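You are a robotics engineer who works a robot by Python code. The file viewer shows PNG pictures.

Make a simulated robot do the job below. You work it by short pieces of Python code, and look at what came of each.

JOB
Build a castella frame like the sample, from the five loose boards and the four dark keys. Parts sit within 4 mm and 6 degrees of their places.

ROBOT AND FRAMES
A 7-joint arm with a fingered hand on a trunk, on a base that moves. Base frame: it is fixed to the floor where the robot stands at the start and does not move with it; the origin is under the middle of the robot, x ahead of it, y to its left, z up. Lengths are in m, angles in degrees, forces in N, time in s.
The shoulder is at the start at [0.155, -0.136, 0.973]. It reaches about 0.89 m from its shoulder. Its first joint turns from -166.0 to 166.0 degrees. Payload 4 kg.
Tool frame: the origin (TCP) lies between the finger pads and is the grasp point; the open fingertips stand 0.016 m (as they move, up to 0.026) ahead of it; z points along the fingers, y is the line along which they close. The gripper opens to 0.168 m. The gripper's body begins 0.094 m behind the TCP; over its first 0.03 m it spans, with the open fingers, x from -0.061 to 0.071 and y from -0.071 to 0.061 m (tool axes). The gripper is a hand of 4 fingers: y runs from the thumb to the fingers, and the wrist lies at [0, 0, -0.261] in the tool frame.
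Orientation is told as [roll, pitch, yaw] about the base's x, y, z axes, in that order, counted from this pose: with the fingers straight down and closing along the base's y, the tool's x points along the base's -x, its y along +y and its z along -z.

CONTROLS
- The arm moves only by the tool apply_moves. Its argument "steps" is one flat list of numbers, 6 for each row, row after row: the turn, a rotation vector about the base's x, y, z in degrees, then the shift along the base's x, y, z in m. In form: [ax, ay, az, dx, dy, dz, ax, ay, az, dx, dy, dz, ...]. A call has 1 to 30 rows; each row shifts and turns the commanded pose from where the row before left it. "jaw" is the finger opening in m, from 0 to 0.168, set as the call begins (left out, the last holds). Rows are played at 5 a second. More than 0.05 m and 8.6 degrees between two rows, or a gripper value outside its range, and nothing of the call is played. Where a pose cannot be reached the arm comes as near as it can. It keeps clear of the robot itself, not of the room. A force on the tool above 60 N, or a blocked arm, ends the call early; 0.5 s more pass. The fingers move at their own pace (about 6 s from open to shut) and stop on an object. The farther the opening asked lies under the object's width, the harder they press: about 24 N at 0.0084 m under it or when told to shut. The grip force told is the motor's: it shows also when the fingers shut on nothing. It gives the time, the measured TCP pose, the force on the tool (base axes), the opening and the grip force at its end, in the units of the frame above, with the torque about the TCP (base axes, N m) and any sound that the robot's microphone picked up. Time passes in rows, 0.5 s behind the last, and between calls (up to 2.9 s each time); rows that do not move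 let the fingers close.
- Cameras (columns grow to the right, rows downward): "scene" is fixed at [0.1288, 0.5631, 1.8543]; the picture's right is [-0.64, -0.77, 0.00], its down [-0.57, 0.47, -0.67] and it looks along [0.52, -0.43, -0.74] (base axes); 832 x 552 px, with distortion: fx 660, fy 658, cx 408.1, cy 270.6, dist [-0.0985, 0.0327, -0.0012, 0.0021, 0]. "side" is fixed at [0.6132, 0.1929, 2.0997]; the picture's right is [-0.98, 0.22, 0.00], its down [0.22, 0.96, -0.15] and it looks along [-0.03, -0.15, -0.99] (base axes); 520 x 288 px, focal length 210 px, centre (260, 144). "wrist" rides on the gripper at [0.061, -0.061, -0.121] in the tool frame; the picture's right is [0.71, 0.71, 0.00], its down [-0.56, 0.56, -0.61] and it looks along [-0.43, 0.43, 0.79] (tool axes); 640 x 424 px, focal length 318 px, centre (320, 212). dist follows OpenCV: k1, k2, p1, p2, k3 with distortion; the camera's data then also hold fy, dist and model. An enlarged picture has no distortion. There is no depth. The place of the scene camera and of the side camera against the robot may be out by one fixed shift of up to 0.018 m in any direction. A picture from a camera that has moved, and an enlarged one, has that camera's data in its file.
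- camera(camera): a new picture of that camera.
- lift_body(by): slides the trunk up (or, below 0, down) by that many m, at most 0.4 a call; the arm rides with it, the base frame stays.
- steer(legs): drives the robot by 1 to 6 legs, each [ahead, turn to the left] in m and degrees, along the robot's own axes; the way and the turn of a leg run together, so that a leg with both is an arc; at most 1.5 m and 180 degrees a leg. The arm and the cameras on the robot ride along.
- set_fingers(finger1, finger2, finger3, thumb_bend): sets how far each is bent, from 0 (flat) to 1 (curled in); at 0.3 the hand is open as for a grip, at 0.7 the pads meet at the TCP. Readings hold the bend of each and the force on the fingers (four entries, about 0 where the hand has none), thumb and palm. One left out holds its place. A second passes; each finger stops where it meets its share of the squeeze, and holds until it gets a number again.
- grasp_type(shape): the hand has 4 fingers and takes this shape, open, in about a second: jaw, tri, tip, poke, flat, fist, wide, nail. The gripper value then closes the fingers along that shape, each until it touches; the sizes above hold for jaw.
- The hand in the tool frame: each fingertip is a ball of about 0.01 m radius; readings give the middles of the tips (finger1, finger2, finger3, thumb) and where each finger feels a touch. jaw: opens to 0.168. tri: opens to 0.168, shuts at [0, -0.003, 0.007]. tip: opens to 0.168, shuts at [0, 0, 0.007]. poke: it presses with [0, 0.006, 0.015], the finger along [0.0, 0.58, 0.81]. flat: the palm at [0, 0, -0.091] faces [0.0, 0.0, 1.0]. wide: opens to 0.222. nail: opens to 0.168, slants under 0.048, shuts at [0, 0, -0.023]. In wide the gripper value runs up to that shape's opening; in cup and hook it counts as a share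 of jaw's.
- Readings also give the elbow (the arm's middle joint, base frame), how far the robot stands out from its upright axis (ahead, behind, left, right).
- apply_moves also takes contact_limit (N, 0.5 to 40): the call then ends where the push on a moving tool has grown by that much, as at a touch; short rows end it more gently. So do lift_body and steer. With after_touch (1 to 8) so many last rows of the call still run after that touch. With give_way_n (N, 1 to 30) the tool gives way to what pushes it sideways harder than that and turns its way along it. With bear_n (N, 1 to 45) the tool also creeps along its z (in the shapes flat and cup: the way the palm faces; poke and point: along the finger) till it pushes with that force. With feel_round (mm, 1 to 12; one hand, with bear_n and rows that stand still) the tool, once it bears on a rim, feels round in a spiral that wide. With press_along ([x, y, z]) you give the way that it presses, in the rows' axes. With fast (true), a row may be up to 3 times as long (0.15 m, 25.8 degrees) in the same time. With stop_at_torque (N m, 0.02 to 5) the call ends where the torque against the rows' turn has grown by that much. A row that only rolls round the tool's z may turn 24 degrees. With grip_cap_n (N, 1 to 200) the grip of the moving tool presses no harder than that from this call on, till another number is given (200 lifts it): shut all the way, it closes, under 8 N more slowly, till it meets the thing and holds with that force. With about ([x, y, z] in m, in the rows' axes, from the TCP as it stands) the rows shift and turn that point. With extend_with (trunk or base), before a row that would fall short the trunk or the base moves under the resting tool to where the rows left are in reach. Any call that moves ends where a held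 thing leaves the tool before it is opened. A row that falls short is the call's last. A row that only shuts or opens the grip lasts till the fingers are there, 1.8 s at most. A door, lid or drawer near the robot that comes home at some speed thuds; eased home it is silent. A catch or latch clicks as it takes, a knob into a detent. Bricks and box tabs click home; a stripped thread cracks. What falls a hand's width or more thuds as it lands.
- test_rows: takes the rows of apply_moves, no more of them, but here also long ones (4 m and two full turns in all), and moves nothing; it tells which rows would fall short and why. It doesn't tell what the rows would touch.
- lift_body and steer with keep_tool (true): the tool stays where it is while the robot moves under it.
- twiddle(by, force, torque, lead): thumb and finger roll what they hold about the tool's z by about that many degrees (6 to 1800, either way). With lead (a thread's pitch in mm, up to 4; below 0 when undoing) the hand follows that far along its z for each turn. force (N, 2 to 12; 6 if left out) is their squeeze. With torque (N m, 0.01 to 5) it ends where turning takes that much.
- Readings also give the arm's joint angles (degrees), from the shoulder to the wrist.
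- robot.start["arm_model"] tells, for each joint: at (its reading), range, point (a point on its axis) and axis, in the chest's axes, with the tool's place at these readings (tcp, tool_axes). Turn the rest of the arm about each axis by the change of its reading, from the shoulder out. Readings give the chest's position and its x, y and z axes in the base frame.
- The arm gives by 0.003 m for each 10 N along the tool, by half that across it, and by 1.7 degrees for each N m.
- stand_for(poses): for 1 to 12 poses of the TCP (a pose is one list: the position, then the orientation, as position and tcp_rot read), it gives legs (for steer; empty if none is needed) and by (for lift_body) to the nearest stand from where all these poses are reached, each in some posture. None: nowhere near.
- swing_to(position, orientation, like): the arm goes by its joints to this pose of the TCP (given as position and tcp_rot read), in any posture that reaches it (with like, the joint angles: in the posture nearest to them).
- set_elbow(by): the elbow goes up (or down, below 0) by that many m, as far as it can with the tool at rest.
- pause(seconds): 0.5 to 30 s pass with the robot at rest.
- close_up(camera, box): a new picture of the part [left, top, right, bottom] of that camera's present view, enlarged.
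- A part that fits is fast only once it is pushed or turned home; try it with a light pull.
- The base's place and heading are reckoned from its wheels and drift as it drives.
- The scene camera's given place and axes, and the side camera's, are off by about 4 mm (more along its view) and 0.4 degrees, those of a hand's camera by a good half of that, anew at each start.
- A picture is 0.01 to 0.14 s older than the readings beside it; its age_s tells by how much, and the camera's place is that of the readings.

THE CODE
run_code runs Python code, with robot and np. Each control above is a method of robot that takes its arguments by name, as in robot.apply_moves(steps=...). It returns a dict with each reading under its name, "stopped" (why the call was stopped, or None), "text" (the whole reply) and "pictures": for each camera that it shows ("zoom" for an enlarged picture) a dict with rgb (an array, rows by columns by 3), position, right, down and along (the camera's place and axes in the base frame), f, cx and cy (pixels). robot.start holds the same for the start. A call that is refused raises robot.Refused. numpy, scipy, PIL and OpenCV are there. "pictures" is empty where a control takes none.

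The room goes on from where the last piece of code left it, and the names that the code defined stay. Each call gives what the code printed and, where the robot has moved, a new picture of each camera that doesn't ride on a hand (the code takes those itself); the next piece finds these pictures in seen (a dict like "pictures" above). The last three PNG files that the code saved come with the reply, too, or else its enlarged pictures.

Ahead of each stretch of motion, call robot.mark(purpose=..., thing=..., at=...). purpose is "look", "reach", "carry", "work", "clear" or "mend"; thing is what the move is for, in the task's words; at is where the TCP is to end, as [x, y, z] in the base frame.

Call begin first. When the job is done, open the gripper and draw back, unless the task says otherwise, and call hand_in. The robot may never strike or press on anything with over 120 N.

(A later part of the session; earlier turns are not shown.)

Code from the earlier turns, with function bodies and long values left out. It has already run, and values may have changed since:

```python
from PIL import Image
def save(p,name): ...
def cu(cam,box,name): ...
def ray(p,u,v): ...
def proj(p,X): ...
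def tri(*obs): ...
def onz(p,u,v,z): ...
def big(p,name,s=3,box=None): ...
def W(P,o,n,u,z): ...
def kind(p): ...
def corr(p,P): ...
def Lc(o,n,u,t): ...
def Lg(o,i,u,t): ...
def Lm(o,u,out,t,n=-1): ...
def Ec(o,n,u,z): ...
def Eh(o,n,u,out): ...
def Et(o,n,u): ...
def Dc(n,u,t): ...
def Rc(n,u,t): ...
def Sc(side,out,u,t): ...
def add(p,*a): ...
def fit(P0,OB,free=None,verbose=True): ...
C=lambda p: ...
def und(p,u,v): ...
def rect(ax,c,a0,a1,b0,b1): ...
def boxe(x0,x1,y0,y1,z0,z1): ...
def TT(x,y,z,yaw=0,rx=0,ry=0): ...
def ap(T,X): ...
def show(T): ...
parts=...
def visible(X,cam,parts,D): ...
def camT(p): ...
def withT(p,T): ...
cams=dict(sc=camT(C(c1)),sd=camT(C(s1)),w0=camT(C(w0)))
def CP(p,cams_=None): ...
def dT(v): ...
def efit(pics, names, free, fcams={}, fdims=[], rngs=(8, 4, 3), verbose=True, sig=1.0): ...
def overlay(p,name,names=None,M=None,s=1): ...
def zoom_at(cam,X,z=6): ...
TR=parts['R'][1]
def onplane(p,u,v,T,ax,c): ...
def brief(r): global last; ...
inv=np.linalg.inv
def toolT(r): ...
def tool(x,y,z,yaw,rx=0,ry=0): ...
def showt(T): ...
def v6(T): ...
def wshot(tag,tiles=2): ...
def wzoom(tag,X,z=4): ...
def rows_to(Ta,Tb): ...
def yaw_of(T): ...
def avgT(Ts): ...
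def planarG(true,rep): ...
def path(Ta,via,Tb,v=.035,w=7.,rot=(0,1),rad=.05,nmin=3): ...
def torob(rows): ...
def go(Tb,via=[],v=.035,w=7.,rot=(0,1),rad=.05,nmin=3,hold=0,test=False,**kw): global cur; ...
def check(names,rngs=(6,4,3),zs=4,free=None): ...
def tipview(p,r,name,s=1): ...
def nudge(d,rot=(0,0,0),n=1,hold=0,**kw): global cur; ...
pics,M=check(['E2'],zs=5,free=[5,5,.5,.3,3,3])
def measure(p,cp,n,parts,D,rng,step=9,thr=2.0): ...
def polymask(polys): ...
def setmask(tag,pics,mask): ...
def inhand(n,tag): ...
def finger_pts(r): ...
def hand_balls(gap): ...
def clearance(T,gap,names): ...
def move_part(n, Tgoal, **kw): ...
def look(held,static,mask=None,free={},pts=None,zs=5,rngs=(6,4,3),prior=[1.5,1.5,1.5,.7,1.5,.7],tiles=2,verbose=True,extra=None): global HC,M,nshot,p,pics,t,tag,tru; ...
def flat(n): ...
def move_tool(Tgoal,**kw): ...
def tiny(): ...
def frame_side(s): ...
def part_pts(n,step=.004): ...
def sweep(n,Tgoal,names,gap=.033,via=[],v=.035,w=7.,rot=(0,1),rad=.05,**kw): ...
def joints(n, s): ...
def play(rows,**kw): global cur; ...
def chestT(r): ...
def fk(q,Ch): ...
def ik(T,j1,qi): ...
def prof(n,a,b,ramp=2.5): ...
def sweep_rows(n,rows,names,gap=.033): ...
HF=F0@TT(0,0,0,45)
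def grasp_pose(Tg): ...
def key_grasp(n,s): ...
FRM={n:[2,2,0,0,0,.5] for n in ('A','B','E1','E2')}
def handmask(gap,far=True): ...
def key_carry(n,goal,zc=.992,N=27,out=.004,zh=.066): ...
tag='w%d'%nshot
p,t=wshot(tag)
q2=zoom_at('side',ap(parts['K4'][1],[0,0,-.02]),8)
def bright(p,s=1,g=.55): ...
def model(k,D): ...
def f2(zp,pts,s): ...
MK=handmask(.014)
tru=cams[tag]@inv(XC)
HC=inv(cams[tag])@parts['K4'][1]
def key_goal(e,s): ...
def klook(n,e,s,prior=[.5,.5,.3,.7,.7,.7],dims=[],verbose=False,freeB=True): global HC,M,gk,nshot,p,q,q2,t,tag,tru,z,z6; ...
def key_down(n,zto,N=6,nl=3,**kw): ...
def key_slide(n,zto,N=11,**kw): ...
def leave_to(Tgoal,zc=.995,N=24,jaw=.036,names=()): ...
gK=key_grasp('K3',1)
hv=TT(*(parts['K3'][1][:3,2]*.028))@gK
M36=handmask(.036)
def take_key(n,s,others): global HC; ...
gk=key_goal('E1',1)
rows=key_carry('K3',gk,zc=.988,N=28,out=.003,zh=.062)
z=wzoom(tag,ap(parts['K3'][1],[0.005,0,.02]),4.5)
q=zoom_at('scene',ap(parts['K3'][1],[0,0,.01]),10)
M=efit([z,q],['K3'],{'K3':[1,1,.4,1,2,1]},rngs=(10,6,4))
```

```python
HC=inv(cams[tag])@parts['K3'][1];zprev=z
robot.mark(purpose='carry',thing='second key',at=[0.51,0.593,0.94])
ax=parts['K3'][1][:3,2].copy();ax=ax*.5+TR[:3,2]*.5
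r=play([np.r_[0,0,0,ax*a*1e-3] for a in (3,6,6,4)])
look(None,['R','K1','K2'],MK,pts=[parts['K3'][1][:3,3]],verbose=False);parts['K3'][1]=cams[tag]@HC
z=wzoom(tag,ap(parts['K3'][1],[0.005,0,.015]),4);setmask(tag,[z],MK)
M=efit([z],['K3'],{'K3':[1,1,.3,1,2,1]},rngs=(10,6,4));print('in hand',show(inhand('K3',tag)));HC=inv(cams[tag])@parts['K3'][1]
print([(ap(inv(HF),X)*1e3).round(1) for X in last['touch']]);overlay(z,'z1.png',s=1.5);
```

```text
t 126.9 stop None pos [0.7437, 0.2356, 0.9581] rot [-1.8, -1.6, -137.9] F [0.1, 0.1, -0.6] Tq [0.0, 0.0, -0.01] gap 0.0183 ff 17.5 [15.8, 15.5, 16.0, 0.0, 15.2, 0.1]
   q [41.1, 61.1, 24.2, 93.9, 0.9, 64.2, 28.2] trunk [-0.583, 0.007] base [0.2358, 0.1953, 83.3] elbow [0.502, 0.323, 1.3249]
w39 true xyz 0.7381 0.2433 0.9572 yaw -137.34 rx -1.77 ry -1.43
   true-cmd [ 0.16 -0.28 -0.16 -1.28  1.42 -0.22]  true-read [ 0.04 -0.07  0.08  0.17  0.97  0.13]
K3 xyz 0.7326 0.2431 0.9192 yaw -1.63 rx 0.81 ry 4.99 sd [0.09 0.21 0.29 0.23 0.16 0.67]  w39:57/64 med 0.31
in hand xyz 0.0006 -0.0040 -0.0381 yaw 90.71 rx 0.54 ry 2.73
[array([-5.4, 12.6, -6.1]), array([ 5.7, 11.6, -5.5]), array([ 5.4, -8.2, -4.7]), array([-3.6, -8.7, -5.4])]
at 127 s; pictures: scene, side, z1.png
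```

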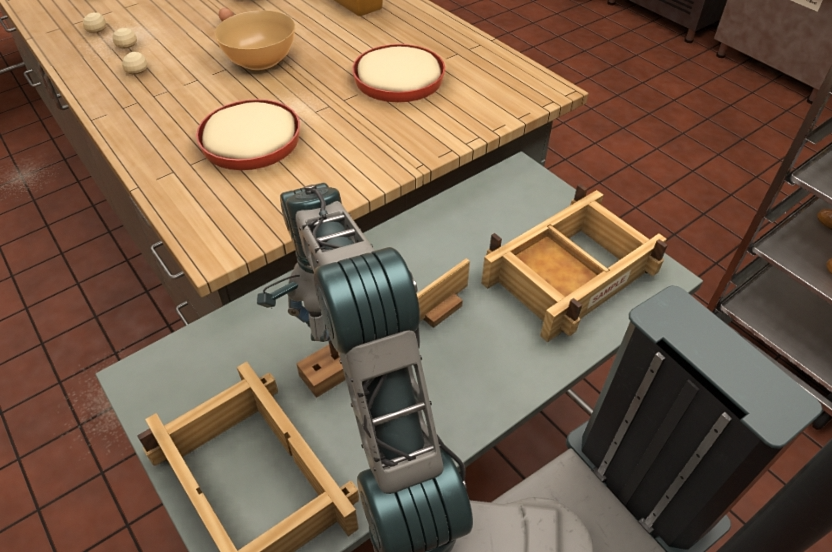

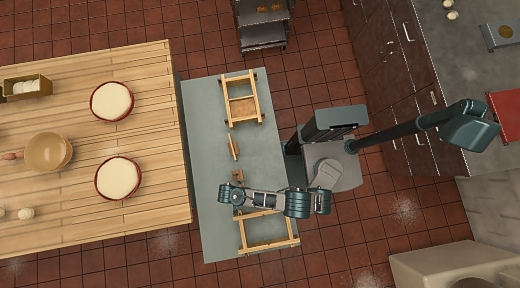

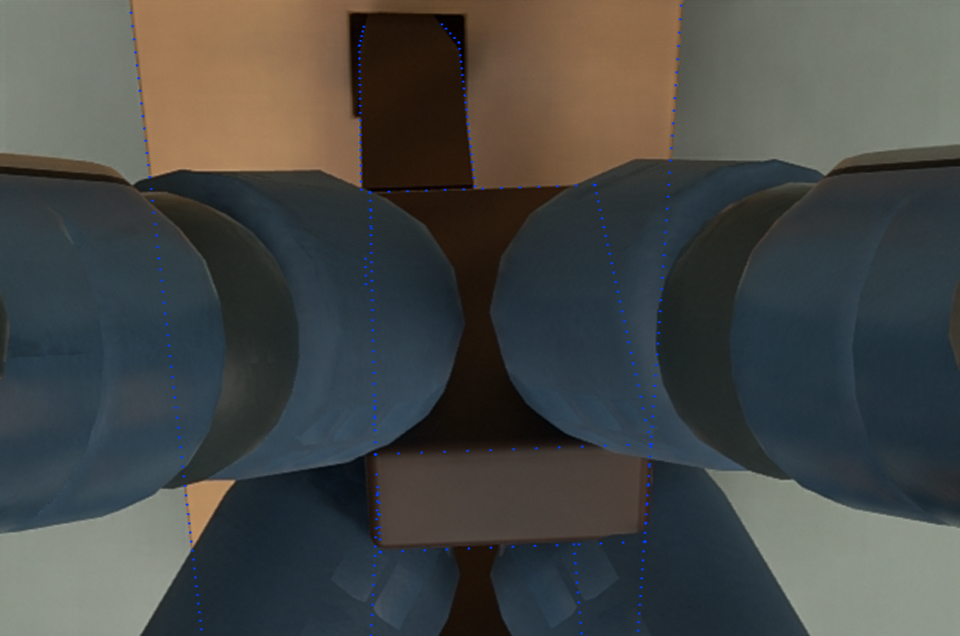

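```python
def key_carry(n,goal,zc=.988,N=27,out=.003,zh=.062,n0=6):
    H=inv(tru)@parts[n][1];dl=rows_to(tru,goal@TT(out,0,zh)@inv(H));ax=(parts[n][1][:3,2]+[0,0,1])/2;up=(zc-parts[n][1][2,3])*ax/ax[2]
    rows=np.zeros((N,6));rows[:,:3]=prof(N,n0,N-6)[:,None]*dl[:3]
    rows[:,3:]=prof(N,0,n0+3,3)[:,None]*up
    rows[:,3:5]+=prof(N,n0,N-5,4)[:,None]*(dl[3:5]-up[:2]);rows[:,5]+=prof(N,N-7,N,3)*(dl[5]-up[2]);return rows
gk=key_goal('E1',1);rows=key_carry('K3',gk,N=26,n0=4)
o=sweep_rows('K3',rows,['A','B','E1','E2','K2','K4'],gap=.014);assert min(v[0] for v in o.values())>3
r=play(rows)
klook('K3','E1',1,prior=[1,1,.3,1,1.5,1]);overlay(p,'z2.png');overlay(q2,'z3.png',s=1.5);
```

```text
26 rows; max step 0.0323 6.6 least clearance {'A': (16.0, 11), 'B': (4.4, 24), 'E1': (10.3, 25), 'E2': (82.1, 8), 'K2': (16.8, 0), 'K4': (178.3, 14)} to J1 0.345
t 132.6 stop None pos [0.5169, 0.5877, 1.001] rot [2.0, 1.6, -48.1] F [0.3, 0.0, 0.3] Tq [0.04, -0.03, -0.04] gap 0.0187 ff 17.7 [17.5, 17.2, 17.0, 0.1, 15.9, 0.1]
   q [1.8, 50.2, -2.8, 120.3, -3.9, 60.7, -7.1] trunk [-0.583, 0.007] base [0.2358, 0.1953, 83.3] elbow [0.2855, 0.4291, 1.3599]
w40  K3/sc 8/8 K3/sd 9/19 K3/w40 122/139 E1/sc 108/112 E1/sd 92/95 E1/w40 283/293 B/sc 9/15 B/sd 208/214 B/w40 219/250
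   true xyz 0.5083 0.5923 0.9995 yaw -47.59 rx 1.87 ry 1.57 true-cmd [-0.    0.48 -0.05 -2.04  0.88 -1.  ]
   in hand xyz 0.0007 -0.0036 -0.0382 yaw 90.40 rx 0.64 ry 1.65
   err [ 2.3   0.88 61.1   0.41 -0.79 -0.21] tip [3.02 1.25 9.1 ]
at 133 s; pictures: scene, side, z1.png, z2.png, z3.png
```

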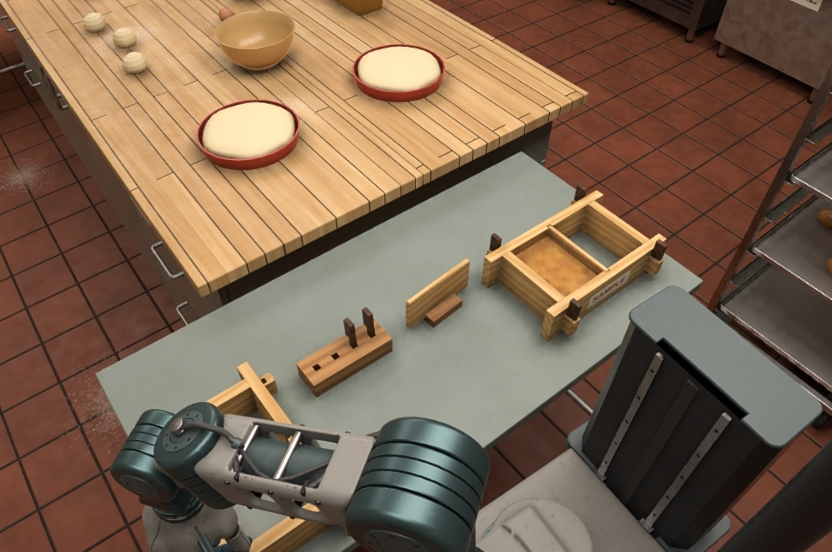

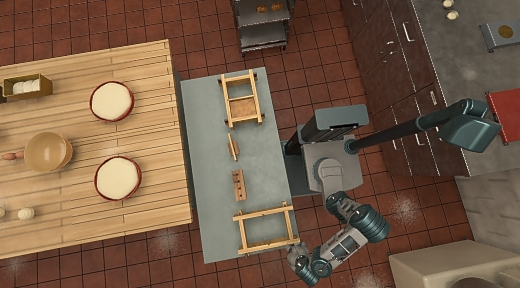

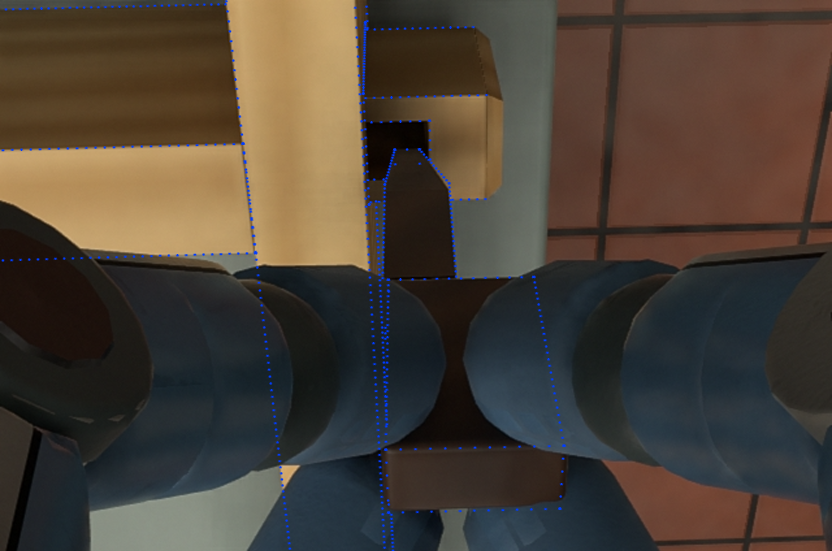

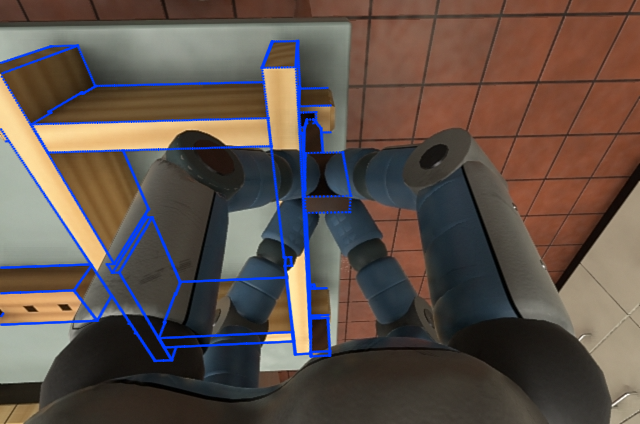

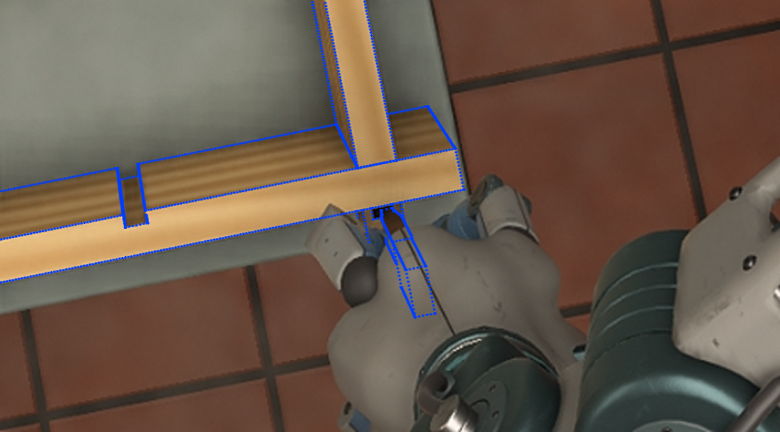

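```python
def key_down(n,zto,N=6,nl=3,kr=.6,**kw):
    e=v6(inv(gk)@parts[n][1]);Tg=gk@TT(0,0,zto-.026)@dT(np.r_[0,0,0,e[3:]*(1-kr)])@TT(0,0,.026)
    dl=rows_to(tru,Tg@inv(parts[n][1])@tru);rows=np.zeros((N,6));rows[:,:5]=prof(N,0,nl,1)[:,None]*dl[:5];rows[:,5]=prof(N,0,N,2)*dl[5];return play(rows,**kw)
robot.mark(purpose='work',thing='second key into its tenon',at=[0.51,0.591,0.938])
r=key_down('K3',.040,contact_limit=5);assert not r['stopped']
klook('K3','E1',1)
e=v6(inv(gk)@parts['K3'][1]);assert np.abs(e[:2]).max()<1.5 and np.abs(e[3:]).max()<1
Image.open('z1.png').save('z2.png')
r=key_slide('K3',.0003,contact_limit=8)
klook('K3','E1',1);joints('A',-1);joints('B',1);print(clearance(tru,.014,['B']))
```

```text
t 134.3 stop None pos [0.5169, 0.5845, 0.9799] rot [2.1, 1.1, -47.6] F [-0.1, 0.5, 0.2] Tq [0.01, 0.01, -0.03] gap 0.0187 ff 18.1 [17.4, 17.1, 16.9, 0.1, 15.9, 0.0]
   q [1.5, 50.2, -1.4, 123.3, -2.6, 56.2, -8.6] trunk [-0.583, 0.007] base [0.2358, 0.1953, 83.3] elbow [0.2894, 0.4334, 1.3613]
w41  K3/sc 0/7 K3/sd 10/19 K3/w41 87/111 E1/sc 101/104 E1/sd 87/89 E1/w41 271/291 B/sc 17/30 B/sd 196/203 B/w41 194/246
   true xyz 0.5079 0.5898 0.9780 yaw -47.10 rx 1.92 ry 1.07 true-cmd [ 0.14  0.33  0.31 -3.13  0.53 -1.31]
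   in hand xyz 0.0007 -0.0036 -0.0382 yaw 90.40 rx 0.48 ry 1.65
   err [-0.48  0.89 39.77 -0.13 -0.46  0.27] tip [ -0.06   0.77 -12.23]
t 137.0 stop None pos [0.519, 0.5856, 0.9407] rot [2.0, 1.1, -47.5] F [-0.5, 1.2, 0.3] Tq [-0.03, 0.0, -0.01] gap 0.0188 ff 18.3 [17.4, 17.1, 16.8, 0.0, 16.3, 0.1]
   q [1.6, 50.1, 3.3, 126.7, -2.1, 48.2, -9.1] trunk [-0.583, 0.007] base [0.2358, 0.1953, 83.3] elbow [0.3096, 0.4462, 1.3598]
w42  K3/sd 5/11 K3/w42 55/60 E1/sc 94/95 E1/sd 85/88 E1/w42 217/234 B/sc 31/41 B/sd 177/186 B/w42 202/233
   true xyz 0.5096 0.5903 0.9390 yaw -47.12 rx 1.84 ry 1.04 true-cmd [ 0.06  0.37  0.29 -2.27  0.81 -0.83]
   in hand xyz 0.0004 -0.0037 -0.0382 yaw 90.70 rx 1.02 ry 1.78
   err [-0.01 -0.39  0.79  0.43 -0.25  0.57] tip [  0.21   0.   -51.21]
   A E1 tip side 0.19 up 0.00 | root side 0.18 up 0.00 | gap 0.52
   A E2 tip side 0.57 up 0.00 | root side 0.48 up 0.00 | gap 0.34
   B E1 tip side -0.42 up 0.00 | root side -0.41 up 0.00 | gap 0.01
   B E2 tip side -0.33 up 0.00 | root side -0.41 up 0.00 | gap 0.25
{'B': 2.7}
at 137 s; pictures: scene, side, z2.png, z1.png
```

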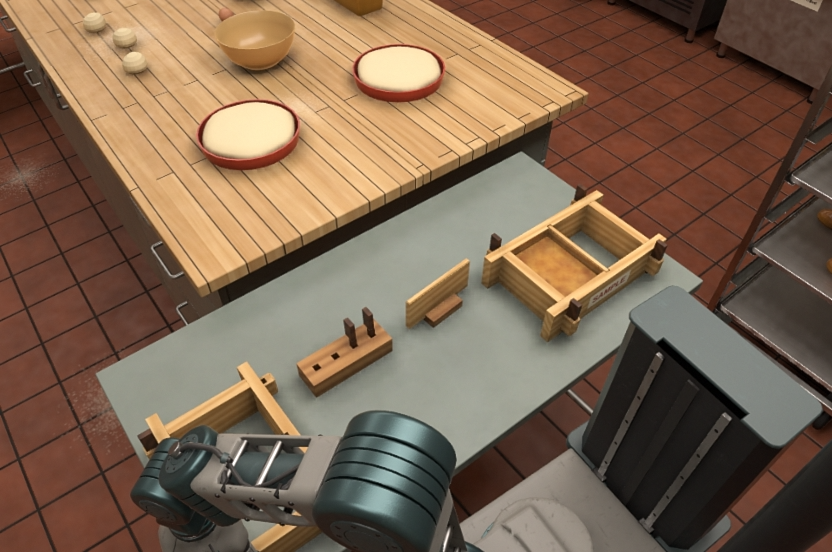

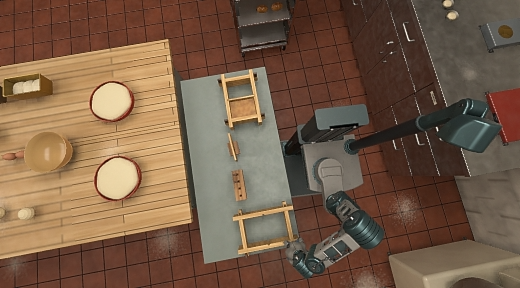

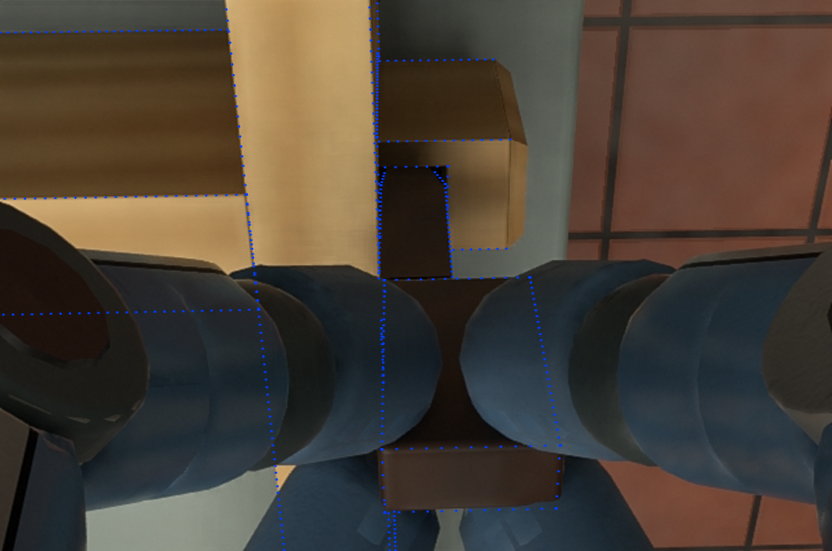

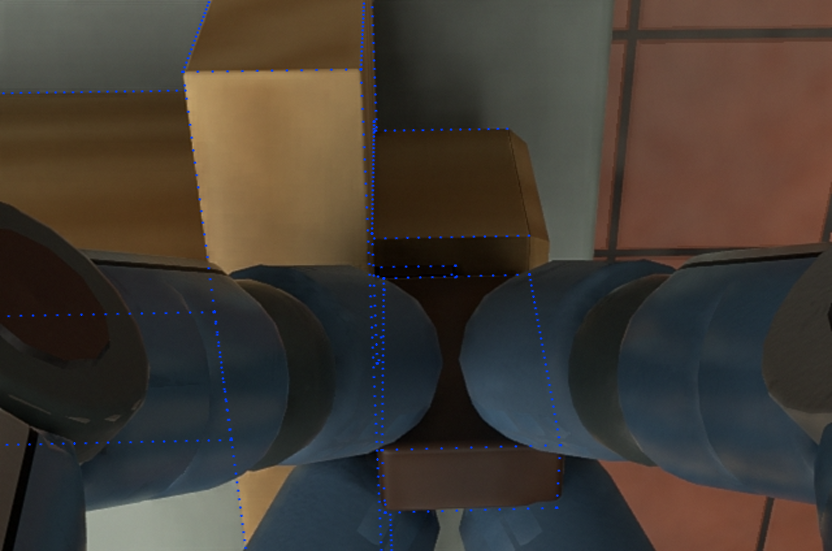

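```python
def key_grasp(n,s): return grasp_pose(parts[n][1]@TT(.0065,0,.042-.009,-90*s))
r=play([[0,0,0,0,0,-.0009]]*3+[[0]*6]*2,contact_limit=12);assert r['mean force'][2]>1.5
parts['K3'][1]=key_goal('E1',1);tru=TT(0,0,-.0027)@tru
gK=key_grasp('K1',-1);hv=TT(*(parts['K1'][1][:3,2]*.028))@gK;print(showt(gK))
rows=leave_to(hv,N=26,names=['K4','K3','K2','K1','A','B','D'])
tr=robot.test_rows(steps=[float(x) for x in torob(rows).ravel()])['text'];print(tr);assert tr.startswith('every row')
robot.mark(purpose='clear',thing='second key',at=[0.51,0.59,0.995])
r=play(rows[:2],jaw=.036)
robot.mark(purpose='reach',thing='third key',at=[float(x) for x in gK[:3,3].round(3)])
r=play(rows[2:])
look(None,['R','K2','D'],M36,free=dict(FRM,K1=[1,1,.3,.5,.5,1],K3=[1,1,1,1,1,2]),pts=[(.74,.33,.89),(.72,.54,.88),(.54,.43,.88)])
joints('A',-1);joints('B',1);print('K3 err',v6(inv(key_goal('E1',1))@parts['K3'][1]));overlay(p,'z1.png',s=1);overlay(pics[-1],'z2.png',s=2);
```

```text
t 138.5 stop None pos [0.5195, 0.5847, 0.9405] rot [2.1, 1.2, -47.8] F [-0.5, 0.4, 5.0] Tq [0.01, 0.02, -0.02] gap 0.0188 ff 18.4 [17.8, 17.4, 17.2, 0.0, 16.7, 0.0]
   q [1.7, 50.2, 3.4, 126.9, -2.2, 47.8, -9.2] trunk [-0.583, 0.007] base [0.2358, 0.1953, 83.3] elbow [0.3103, 0.4487, 1.3576]
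   mean force [-0.65, 0.26, 5.16]
xyz 0.7370 0.1616 0.9378 yaw 42.73 rx 1.92 ry 1.84
26 rows; max step 0.0304 5.76 least clearance {'K4': (178.1, 11), 'K3': (6.5, 0), 'K2': (18.7, 25), 'K1': (17.8, 25), 'A': (60.1, 12), 'B': (0.3, 0), 'D': (58.3, 25)} to J1 0.33
every row is in reach
fingertips at the last pose, as now bent (base frame): [[0.733, 0.144, 0.965], [0.734, 0.167, 0.965], [0.756, 0.166, 0.964], [0.755, 0.144, 0.964]]
t 139.4 stop None pos [0.5195, 0.5845, 0.9404] rot [2.1, 1.1, -47.6] F [0.9, -0.2, 0.3] Tq [0.03, 0.0, 0.0] gap 0.0361 ff 0.0 [0.0, 0.1, 0.1, 0.0, 0.1, 0.0]
   q [1.7, 50.1, 3.4, 126.9, -2.1, 47.9, -9.2] trunk [-0.583, 0.007] base [0.2358, 0.1953, 83.3] elbow [0.309, 0.4456, 1.3597]
t 144.5 stop None pos [0.7449, 0.1532, 0.9699] rot [2.2, 1.6, 42.1] F [0.3, -0.9, -0.1] Tq [-0.01, 0.02, 0.0] gap 0.0362 ff 0.1 [0.0, 0.0, 0.0, 0.1, 0.0, 0.1]
   q [64.4, 42.7, 19.4, 98.9, 1.3, 64.4, -156.9] trunk [-0.583, 0.007] base [0.2358, 0.1953, 83.3] elbow [0.5098, 0.2582, 1.3335]
R xyz 0.7280 0.2228 0.8400 yaw -2.15 rx 0.00 ry 0.00 sd []  sc:148/150 med 0.13 sd:16/16 med 0.12 w43:88/88 med 0.11
K2 xyz 0.7293 0.2028 0.8982 yaw -1.82 rx 0.18 ry 2.61 sd []  sc:33/45 med 0.17 w43:27/34 med 0.45
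D xyz 0.7187 0.0060 0.8460 yaw 3.26 rx 0.04 ry 0.21 sd [] 
A xyz 0.6280 0.3978 0.8400 yaw -91.98 rx 0.00 ry 0.00 sd [0.1  0.17 0.03]  sc:335/347 med 0.12 sd:94/101 med 0.12 w43:51/53 med 0.12
B xyz 0.6344 0.5676 0.8400 yaw 88.01 rx 0.00 ry 0.00 sd [0.1  0.29 0.04]  sc:243/243 med 0.14 sd:75/77 med 0.26
E1 xyz 0.5065 0.4871 0.8400 yaw -2.19 rx 0.00 ry 0.00 sd [0.1  0.27 0.07]  sc:169/169 med 0.08 sd:53/59 med 0.13
E2 xyz 0.7562 0.4786 0.8400 yaw -1.87 rx 0.00 ry 0.00 sd [0.11 0.2  0.07]  sc:258/262 med 0.10 sd:51/53 med 0.14 w43:7/7 med 0.06
K1 xyz 0.7279 0.1627 0.8982 yaw -1.88 rx 0.08 ry 2.68 sd [0.3  0.26 0.27 0.38 0.41 0.85]  sc:13/18 med 0.24 w43:31/34 med 0.24
K3 xyz 0.5100 0.5880 0.9000 yaw 87.97 rx 0.05 ry 0.00 sd [1.   0.86 1.   0.95 1.   1.99]  sd:4/6 med 0.49
w43 [ 0.04  0.14 -0.14  0.03 -0.02 -0.01] sd [0.52 0.43 0.37 0.08 0.11 0.1 ]
sc [-0.    0.01] sd [0. 0.]
w43 true xyz 0.7425 0.1605 0.9674 yaw 42.64 rx 2.08 ry 1.57
   true-cmd [-0.08 -0.02  0.21  1.95 -0.24 -0.96]  true-read [-0.08 -0.09  0.03  2.98 -0.08 -0.61]
   A E1 tip side 0.05 up 0.00 | root side 0.20 up 0.00 | gap 0.32
   A E2 tip side 0.59 up -0.00 | root side 0.50 up -0.00 | gap 0.41
   B E1 tip side -0.36 up 0.00 | root side -0.22 up 0.00 | gap 0.17
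   B E2 tip side 0.38 up 0.00 | root side 0.29 up 0.00 | gap 0.03
K3 err [ 0.36  0.31 -0.01  0.05  0.    0.16]
at 145 s; pictures: scene, side, z1.png, z2.png
```

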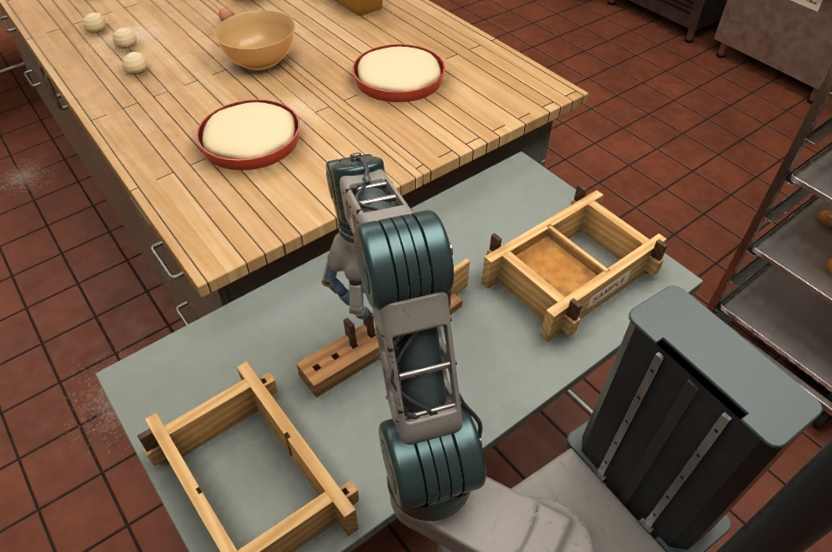

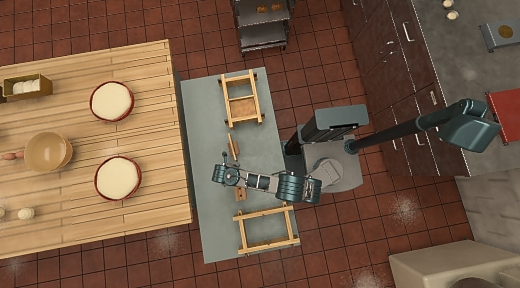

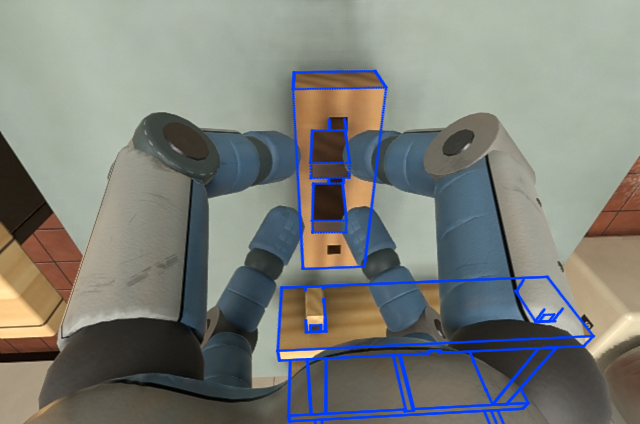

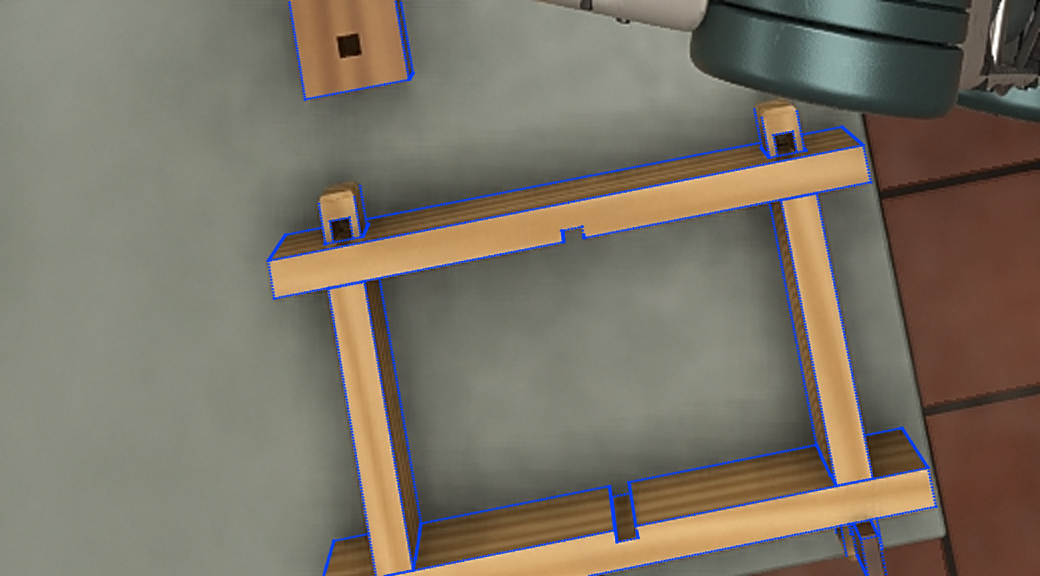

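```python
take_key('K1',-1,['K2','A'])
print([(ap(inv(HF),X)*1e3).round(1) for X in last['touch']])
gk=key_goal('E1',-1);rows=key_carry('K1',gk,N=26)
o=sweep_rows('K1',rows,['A','B','E1','E2','K2','K4'],gap=.014)
print(robot.test_rows(steps=[float(x) for x in torob(rows).ravel()])['text'])
```

```text
t 146.0 stop None pos [0.741, 0.155, 0.9404] rot [2.1, 2.1, 42.0] F [-0.4, -0.3, -0.6] Tq [0.0, -0.02, -0.01] gap 0.0362 ff 0.0 [0.0, 0.0, 0.0, 0.0, 0.0, 0.0]
   q [63.5, 43.4, 21.2, 102.5, 2.0, 59.0, -157.3] trunk [-0.583, 0.007] base [0.2358, 0.1953, 83.3] elbow [0.517, 0.2611, 1.3305]
   read-cmd (mm,deg) [1.2 0.1 0.7] [-0.13  0.27 -0.1 ]
w44 true xyz 0.7370 0.1621 0.9381 yaw 42.59 rx 2.00 ry 2.08
   true-cmd [-0.19  0.19  0.04  1.9   0.26 -0.62]  true-read [-0.14 -0.07  0.11  1.78 -0.98 -0.86]
goal-true [ 0.0027 -0.5182 -0.338 ]
t 148.1 stop None pos [0.7407, 0.1551, 0.9406] rot [2.1, 2.1, 42.0] F [-0.2, -0.2, 1.0] Tq [0.05, 0.02, 0.03] gap 0.018 ff 17.6 [18.1, 18.5, 15.9, 0.1, 17.8, 0.0]
   q [63.5, 43.4, 21.2, 102.5, 2.0, 59.1, -157.3] trunk [-0.583, 0.007] base [0.2358, 0.1953, 83.3] elbow [0.517, 0.2611, 1.3305]
w45 true xyz 0.7365 0.1621 0.9384 yaw 42.50 rx 2.04 ry 2.11
   true-cmd [-0.18  0.23 -0.04  1.43  0.84 -0.37]  true-read [-0.12 -0.04  0.02  1.58 -1.01 -0.84]
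K1 xyz 0.7279 0.1631 0.8994 yaw -1.93 rx 0.10 ry 2.54 sd [0.18 0.28 0.39 0.33 0.45 0.94]  w45:23/44 med 0.94
in hand xyz 0.0006 0.0066 -0.0394 yaw -89.39 rx 0.12 ry -0.39
[array([-5.5, 10.5, -5.8]), array([ 5.3, 10.7, -6.1]), array([ 3.8, -9.5, -4.6]), array([ -6.2, -10.4,  -4.6])]
26 rows; max step 0.0291 7.78 least clearance {'A': (4.2, 24), 'B': (173.6, 24), 'E1': (10.3, 25), 'E2': (152.3, 12), 'K2': (7.1, 0), 'K4': (273.5, 25)} to J1 0.225
every row is in reach
fingertips at the last pose, as now bent (base frame): [[0.495, 0.384, 0.997], [0.518, 0.383, 0.997], [0.516, 0.361, 0.998], [0.493, 0.361, 0.997]]
at 148 s; pictures: scene, side, z3.png
```

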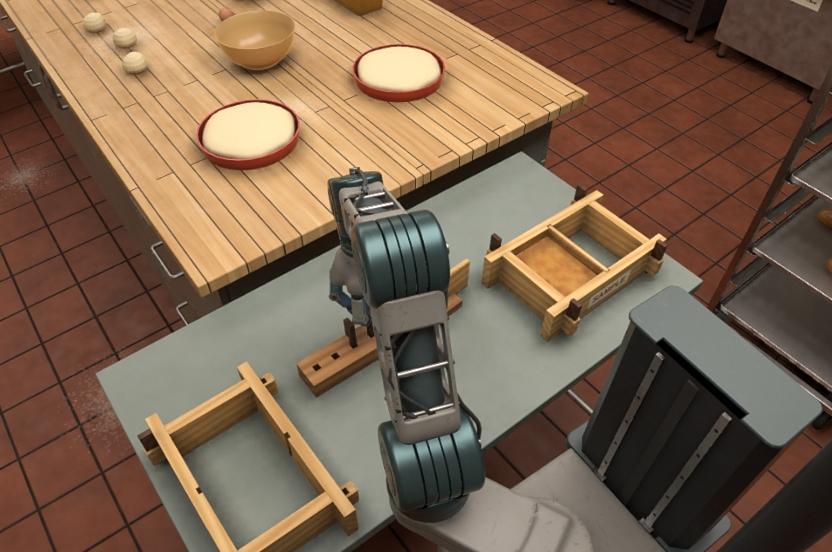

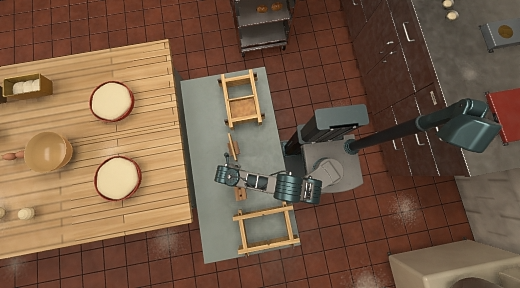

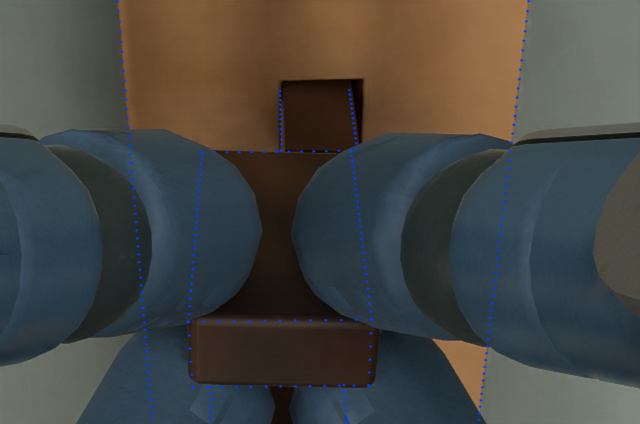

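```python
robot.mark(purpose='carry',thing='third key',at=[0.502,0.380,0.94])
r=play(rows)
klook('K1','E1',-1,prior=[1,1,.3,1,1.5,1]);overlay(p,'z2.png');overlay(q2,'z3.png',s=1.5)
print(robot.test_rows(steps=[0,0,0,0,0,-.02]*3+[0,0,0,0,0,-.005])['text'])
```

```text
t 153.8 stop None pos [0.5068, 0.3714, 1.0038] rot [-0.1, 0.2, -48.2] F [-0.5, 0.4, 1.0] Tq [0.0, -0.01, 0.01] gap 0.017 ff 15.1 [16.5, 17.5, 12.2, 0.0, 14.5, 0.0]
   q [15.0, 79.1, -22.7, 138.1, 0.0, 64.8, -52.6] trunk [-0.583, 0.007] base [0.2358, 0.1953, 83.3] elbow [0.2376, 0.4229, 1.3536]
w46  K1/sc 29/50 K1/sd 4/8 K1/w46 108/142 E1/sc 202/206 E1/sd 37/39 E1/w46 277/291 A/sc 347/362 A/sd 141/145 A/w46 211/231
   true xyz 0.4993 0.3754 1.0011 yaw -47.59 rx -0.28 ry 0.21 true-cmd [-0.2   0.42  0.15 -0.91 -0.5  -0.61]
   in hand xyz 0.0008 0.0070 -0.0394 yaw -90.66 rx -0.32 ry 0.02
   err [ 4.38 -2.43 61.65 -0.66 -0.03 -1.08] tip [ 4.4  -3.04  9.65]
every row is in reach
fingertips at the last pose, as now bent (base frame): [[0.495, 0.384, 0.932], [0.518, 0.383, 0.932], [0.516, 0.361, 0.932], [0.493, 0.361, 0.932]]
at 154 s; pictures: scene, side, z1.png, z2.png, z3.png
```

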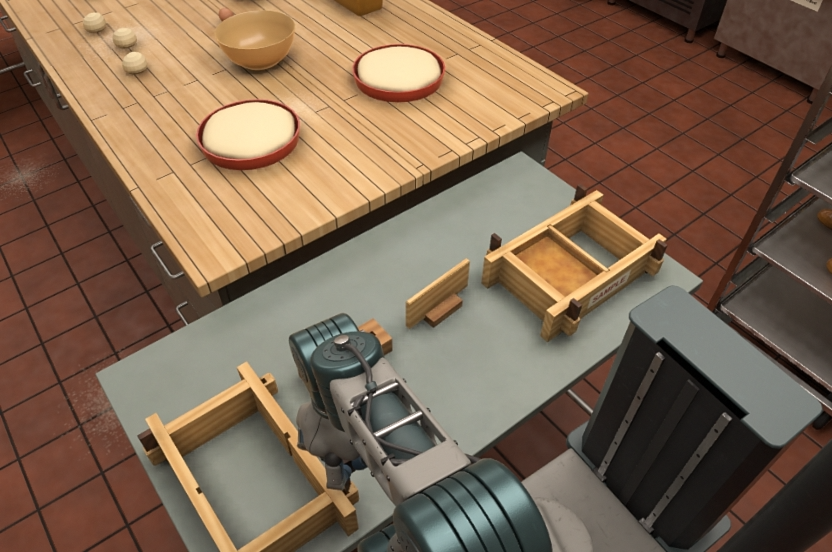

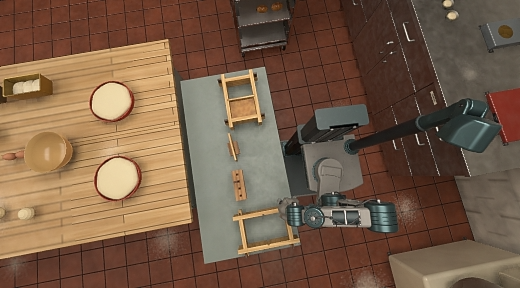

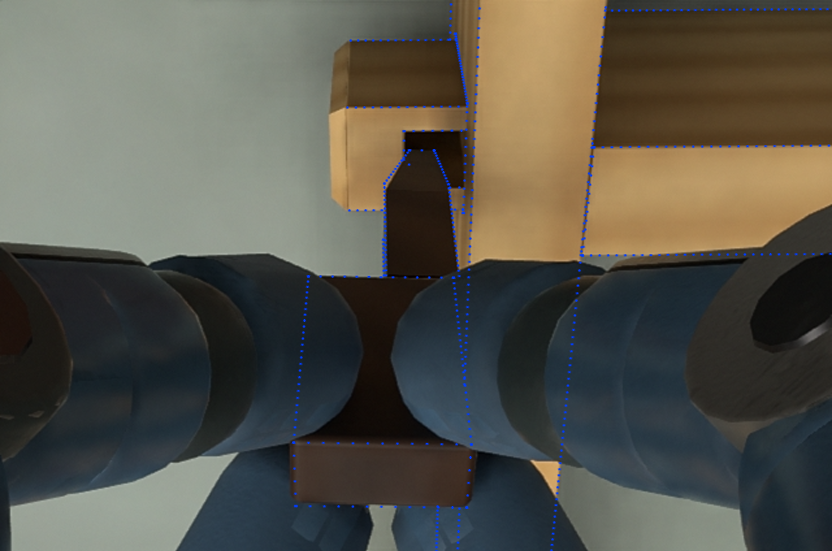

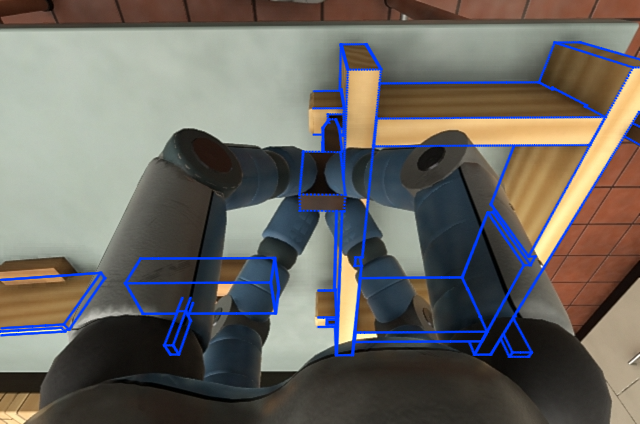

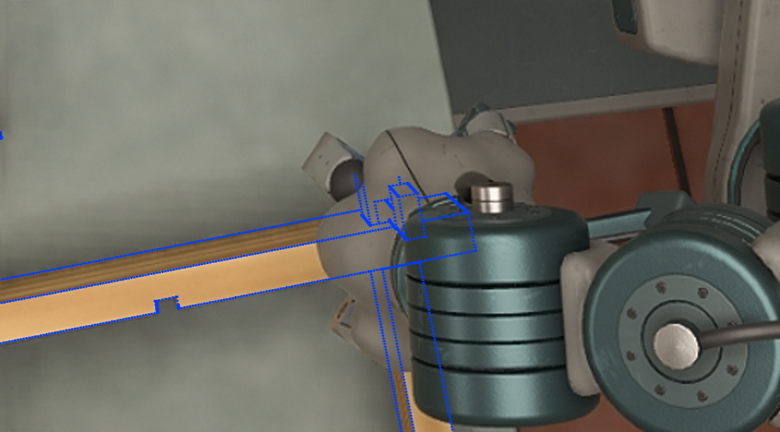

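```python
robot.mark(purpose='work',thing='third key into its tenon',at=[0.502,0.380,0.938])
r=key_down('K1',.041,N=7,nl=2,contact_limit=5);assert not r['stopped']
klook('K1','E1',-1)
e=v6(inv(gk)@parts['K1'][1]);assert np.abs(e[:2]).max()<1.5 and np.abs(e[3:]).max()<1.2
Image.open('z1.png').save('z2.png')
r=key_slide('K1',.0003,contact_limit=8)
klook('K1','E1',-1);joints('A',-1);joints('B',1);print(clearance(tru,.014,['A']))
```

```text
t 155.7 stop None pos [0.5086, 0.3768, 0.9839] rot [0.2, -0.3, -47.8] F [0.4, -0.6, 0.6] Tq [-0.02, -0.02, 0.0] gap 0.017 ff 14.6 [16.5, 17.5, 12.4, 0.1, 14.5, 0.0]
   q [9.1, 84.4, -17.1, 138.0, -0.2, 58.8, -52.4] trunk [-0.583, 0.007] base [0.2358, 0.1953, 83.3] elbow [0.2472, 0.4228, 1.3601]
w47  K1/sc 25/38 K1/sd 3/5 K1/w47 103/123 E1/sc 200/203 E1/sd 34/36 E1/w47 285/294 A/sc 315/332 A/sd 141/146 A/w47 197/214
   true xyz 0.5012 0.3802 0.9808 yaw -47.08 rx 0.17 ry -0.21 true-cmd [-0.2   0.21  0.02 -1.46  0.01 -0.22]
   in hand xyz 0.0008 0.0069 -0.0394 yaw -91.17 rx -0.27 ry -0.16
   err [-0.38 -0.23 41.42 -0.01 -0.18 -1.07] tip [ -0.21  -0.25 -10.58]
t 158.4 stop None pos [0.5086, 0.374, 0.9414] rot [0.3, -0.2, -47.6] F [0.6, 0.2, 1.2] Tq [0.01, 0.03, -0.01] gap 0.0173 ff 14.1 [16.7, 17.6, 11.6, 0.0, 13.6, 0.1]
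   q [9.9, 83.8, -12.3, 143.2, -0.2, 48.7, -52.5] trunk [-0.583, 0.007] base [0.2358, 0.1953, 83.3] elbow [0.2678, 0.417, 1.3657]
w48  K1/sc 14/19 K1/sd 1/6 K1/w48 55/61 E1/sc 183/185 E1/sd 40/46 E1/w48 209/221 A/sc 284/298 A/sd 139/142 A/w48 207/222
   true xyz 0.5014 0.3796 0.9393 yaw -47.07 rx 0.16 ry -0.19 true-cmd [-0.19  0.22  0.03 -1.51 -0.22 -0.58]
   in hand xyz 0.0007 0.0069 -0.0394 yaw -91.32 rx -0.51 ry -0.04
   err [ 0.26 -0.1  -0.09 -0.25 -0.05 -1.18] tip [  0.31  -0.33 -52.09]
   A E1 tip side 0.03 up 0.00 | root side 0.19 up 0.00 | gap 0.29
   A E2 tip side 0.58 up 0.00 | root side 0.52 up 0.00 | gap 0.33
   B E1 tip side -0.46 up 0.00 | root side -0.32 up 0.00 | gap 0.12
   B E2 tip side 0.17 up 0.00 | root side 0.10 up 0.00 | gap 0.00
{'A': 3.5}
at 158 s; pictures: scene, side, z2.png, z1.png
```

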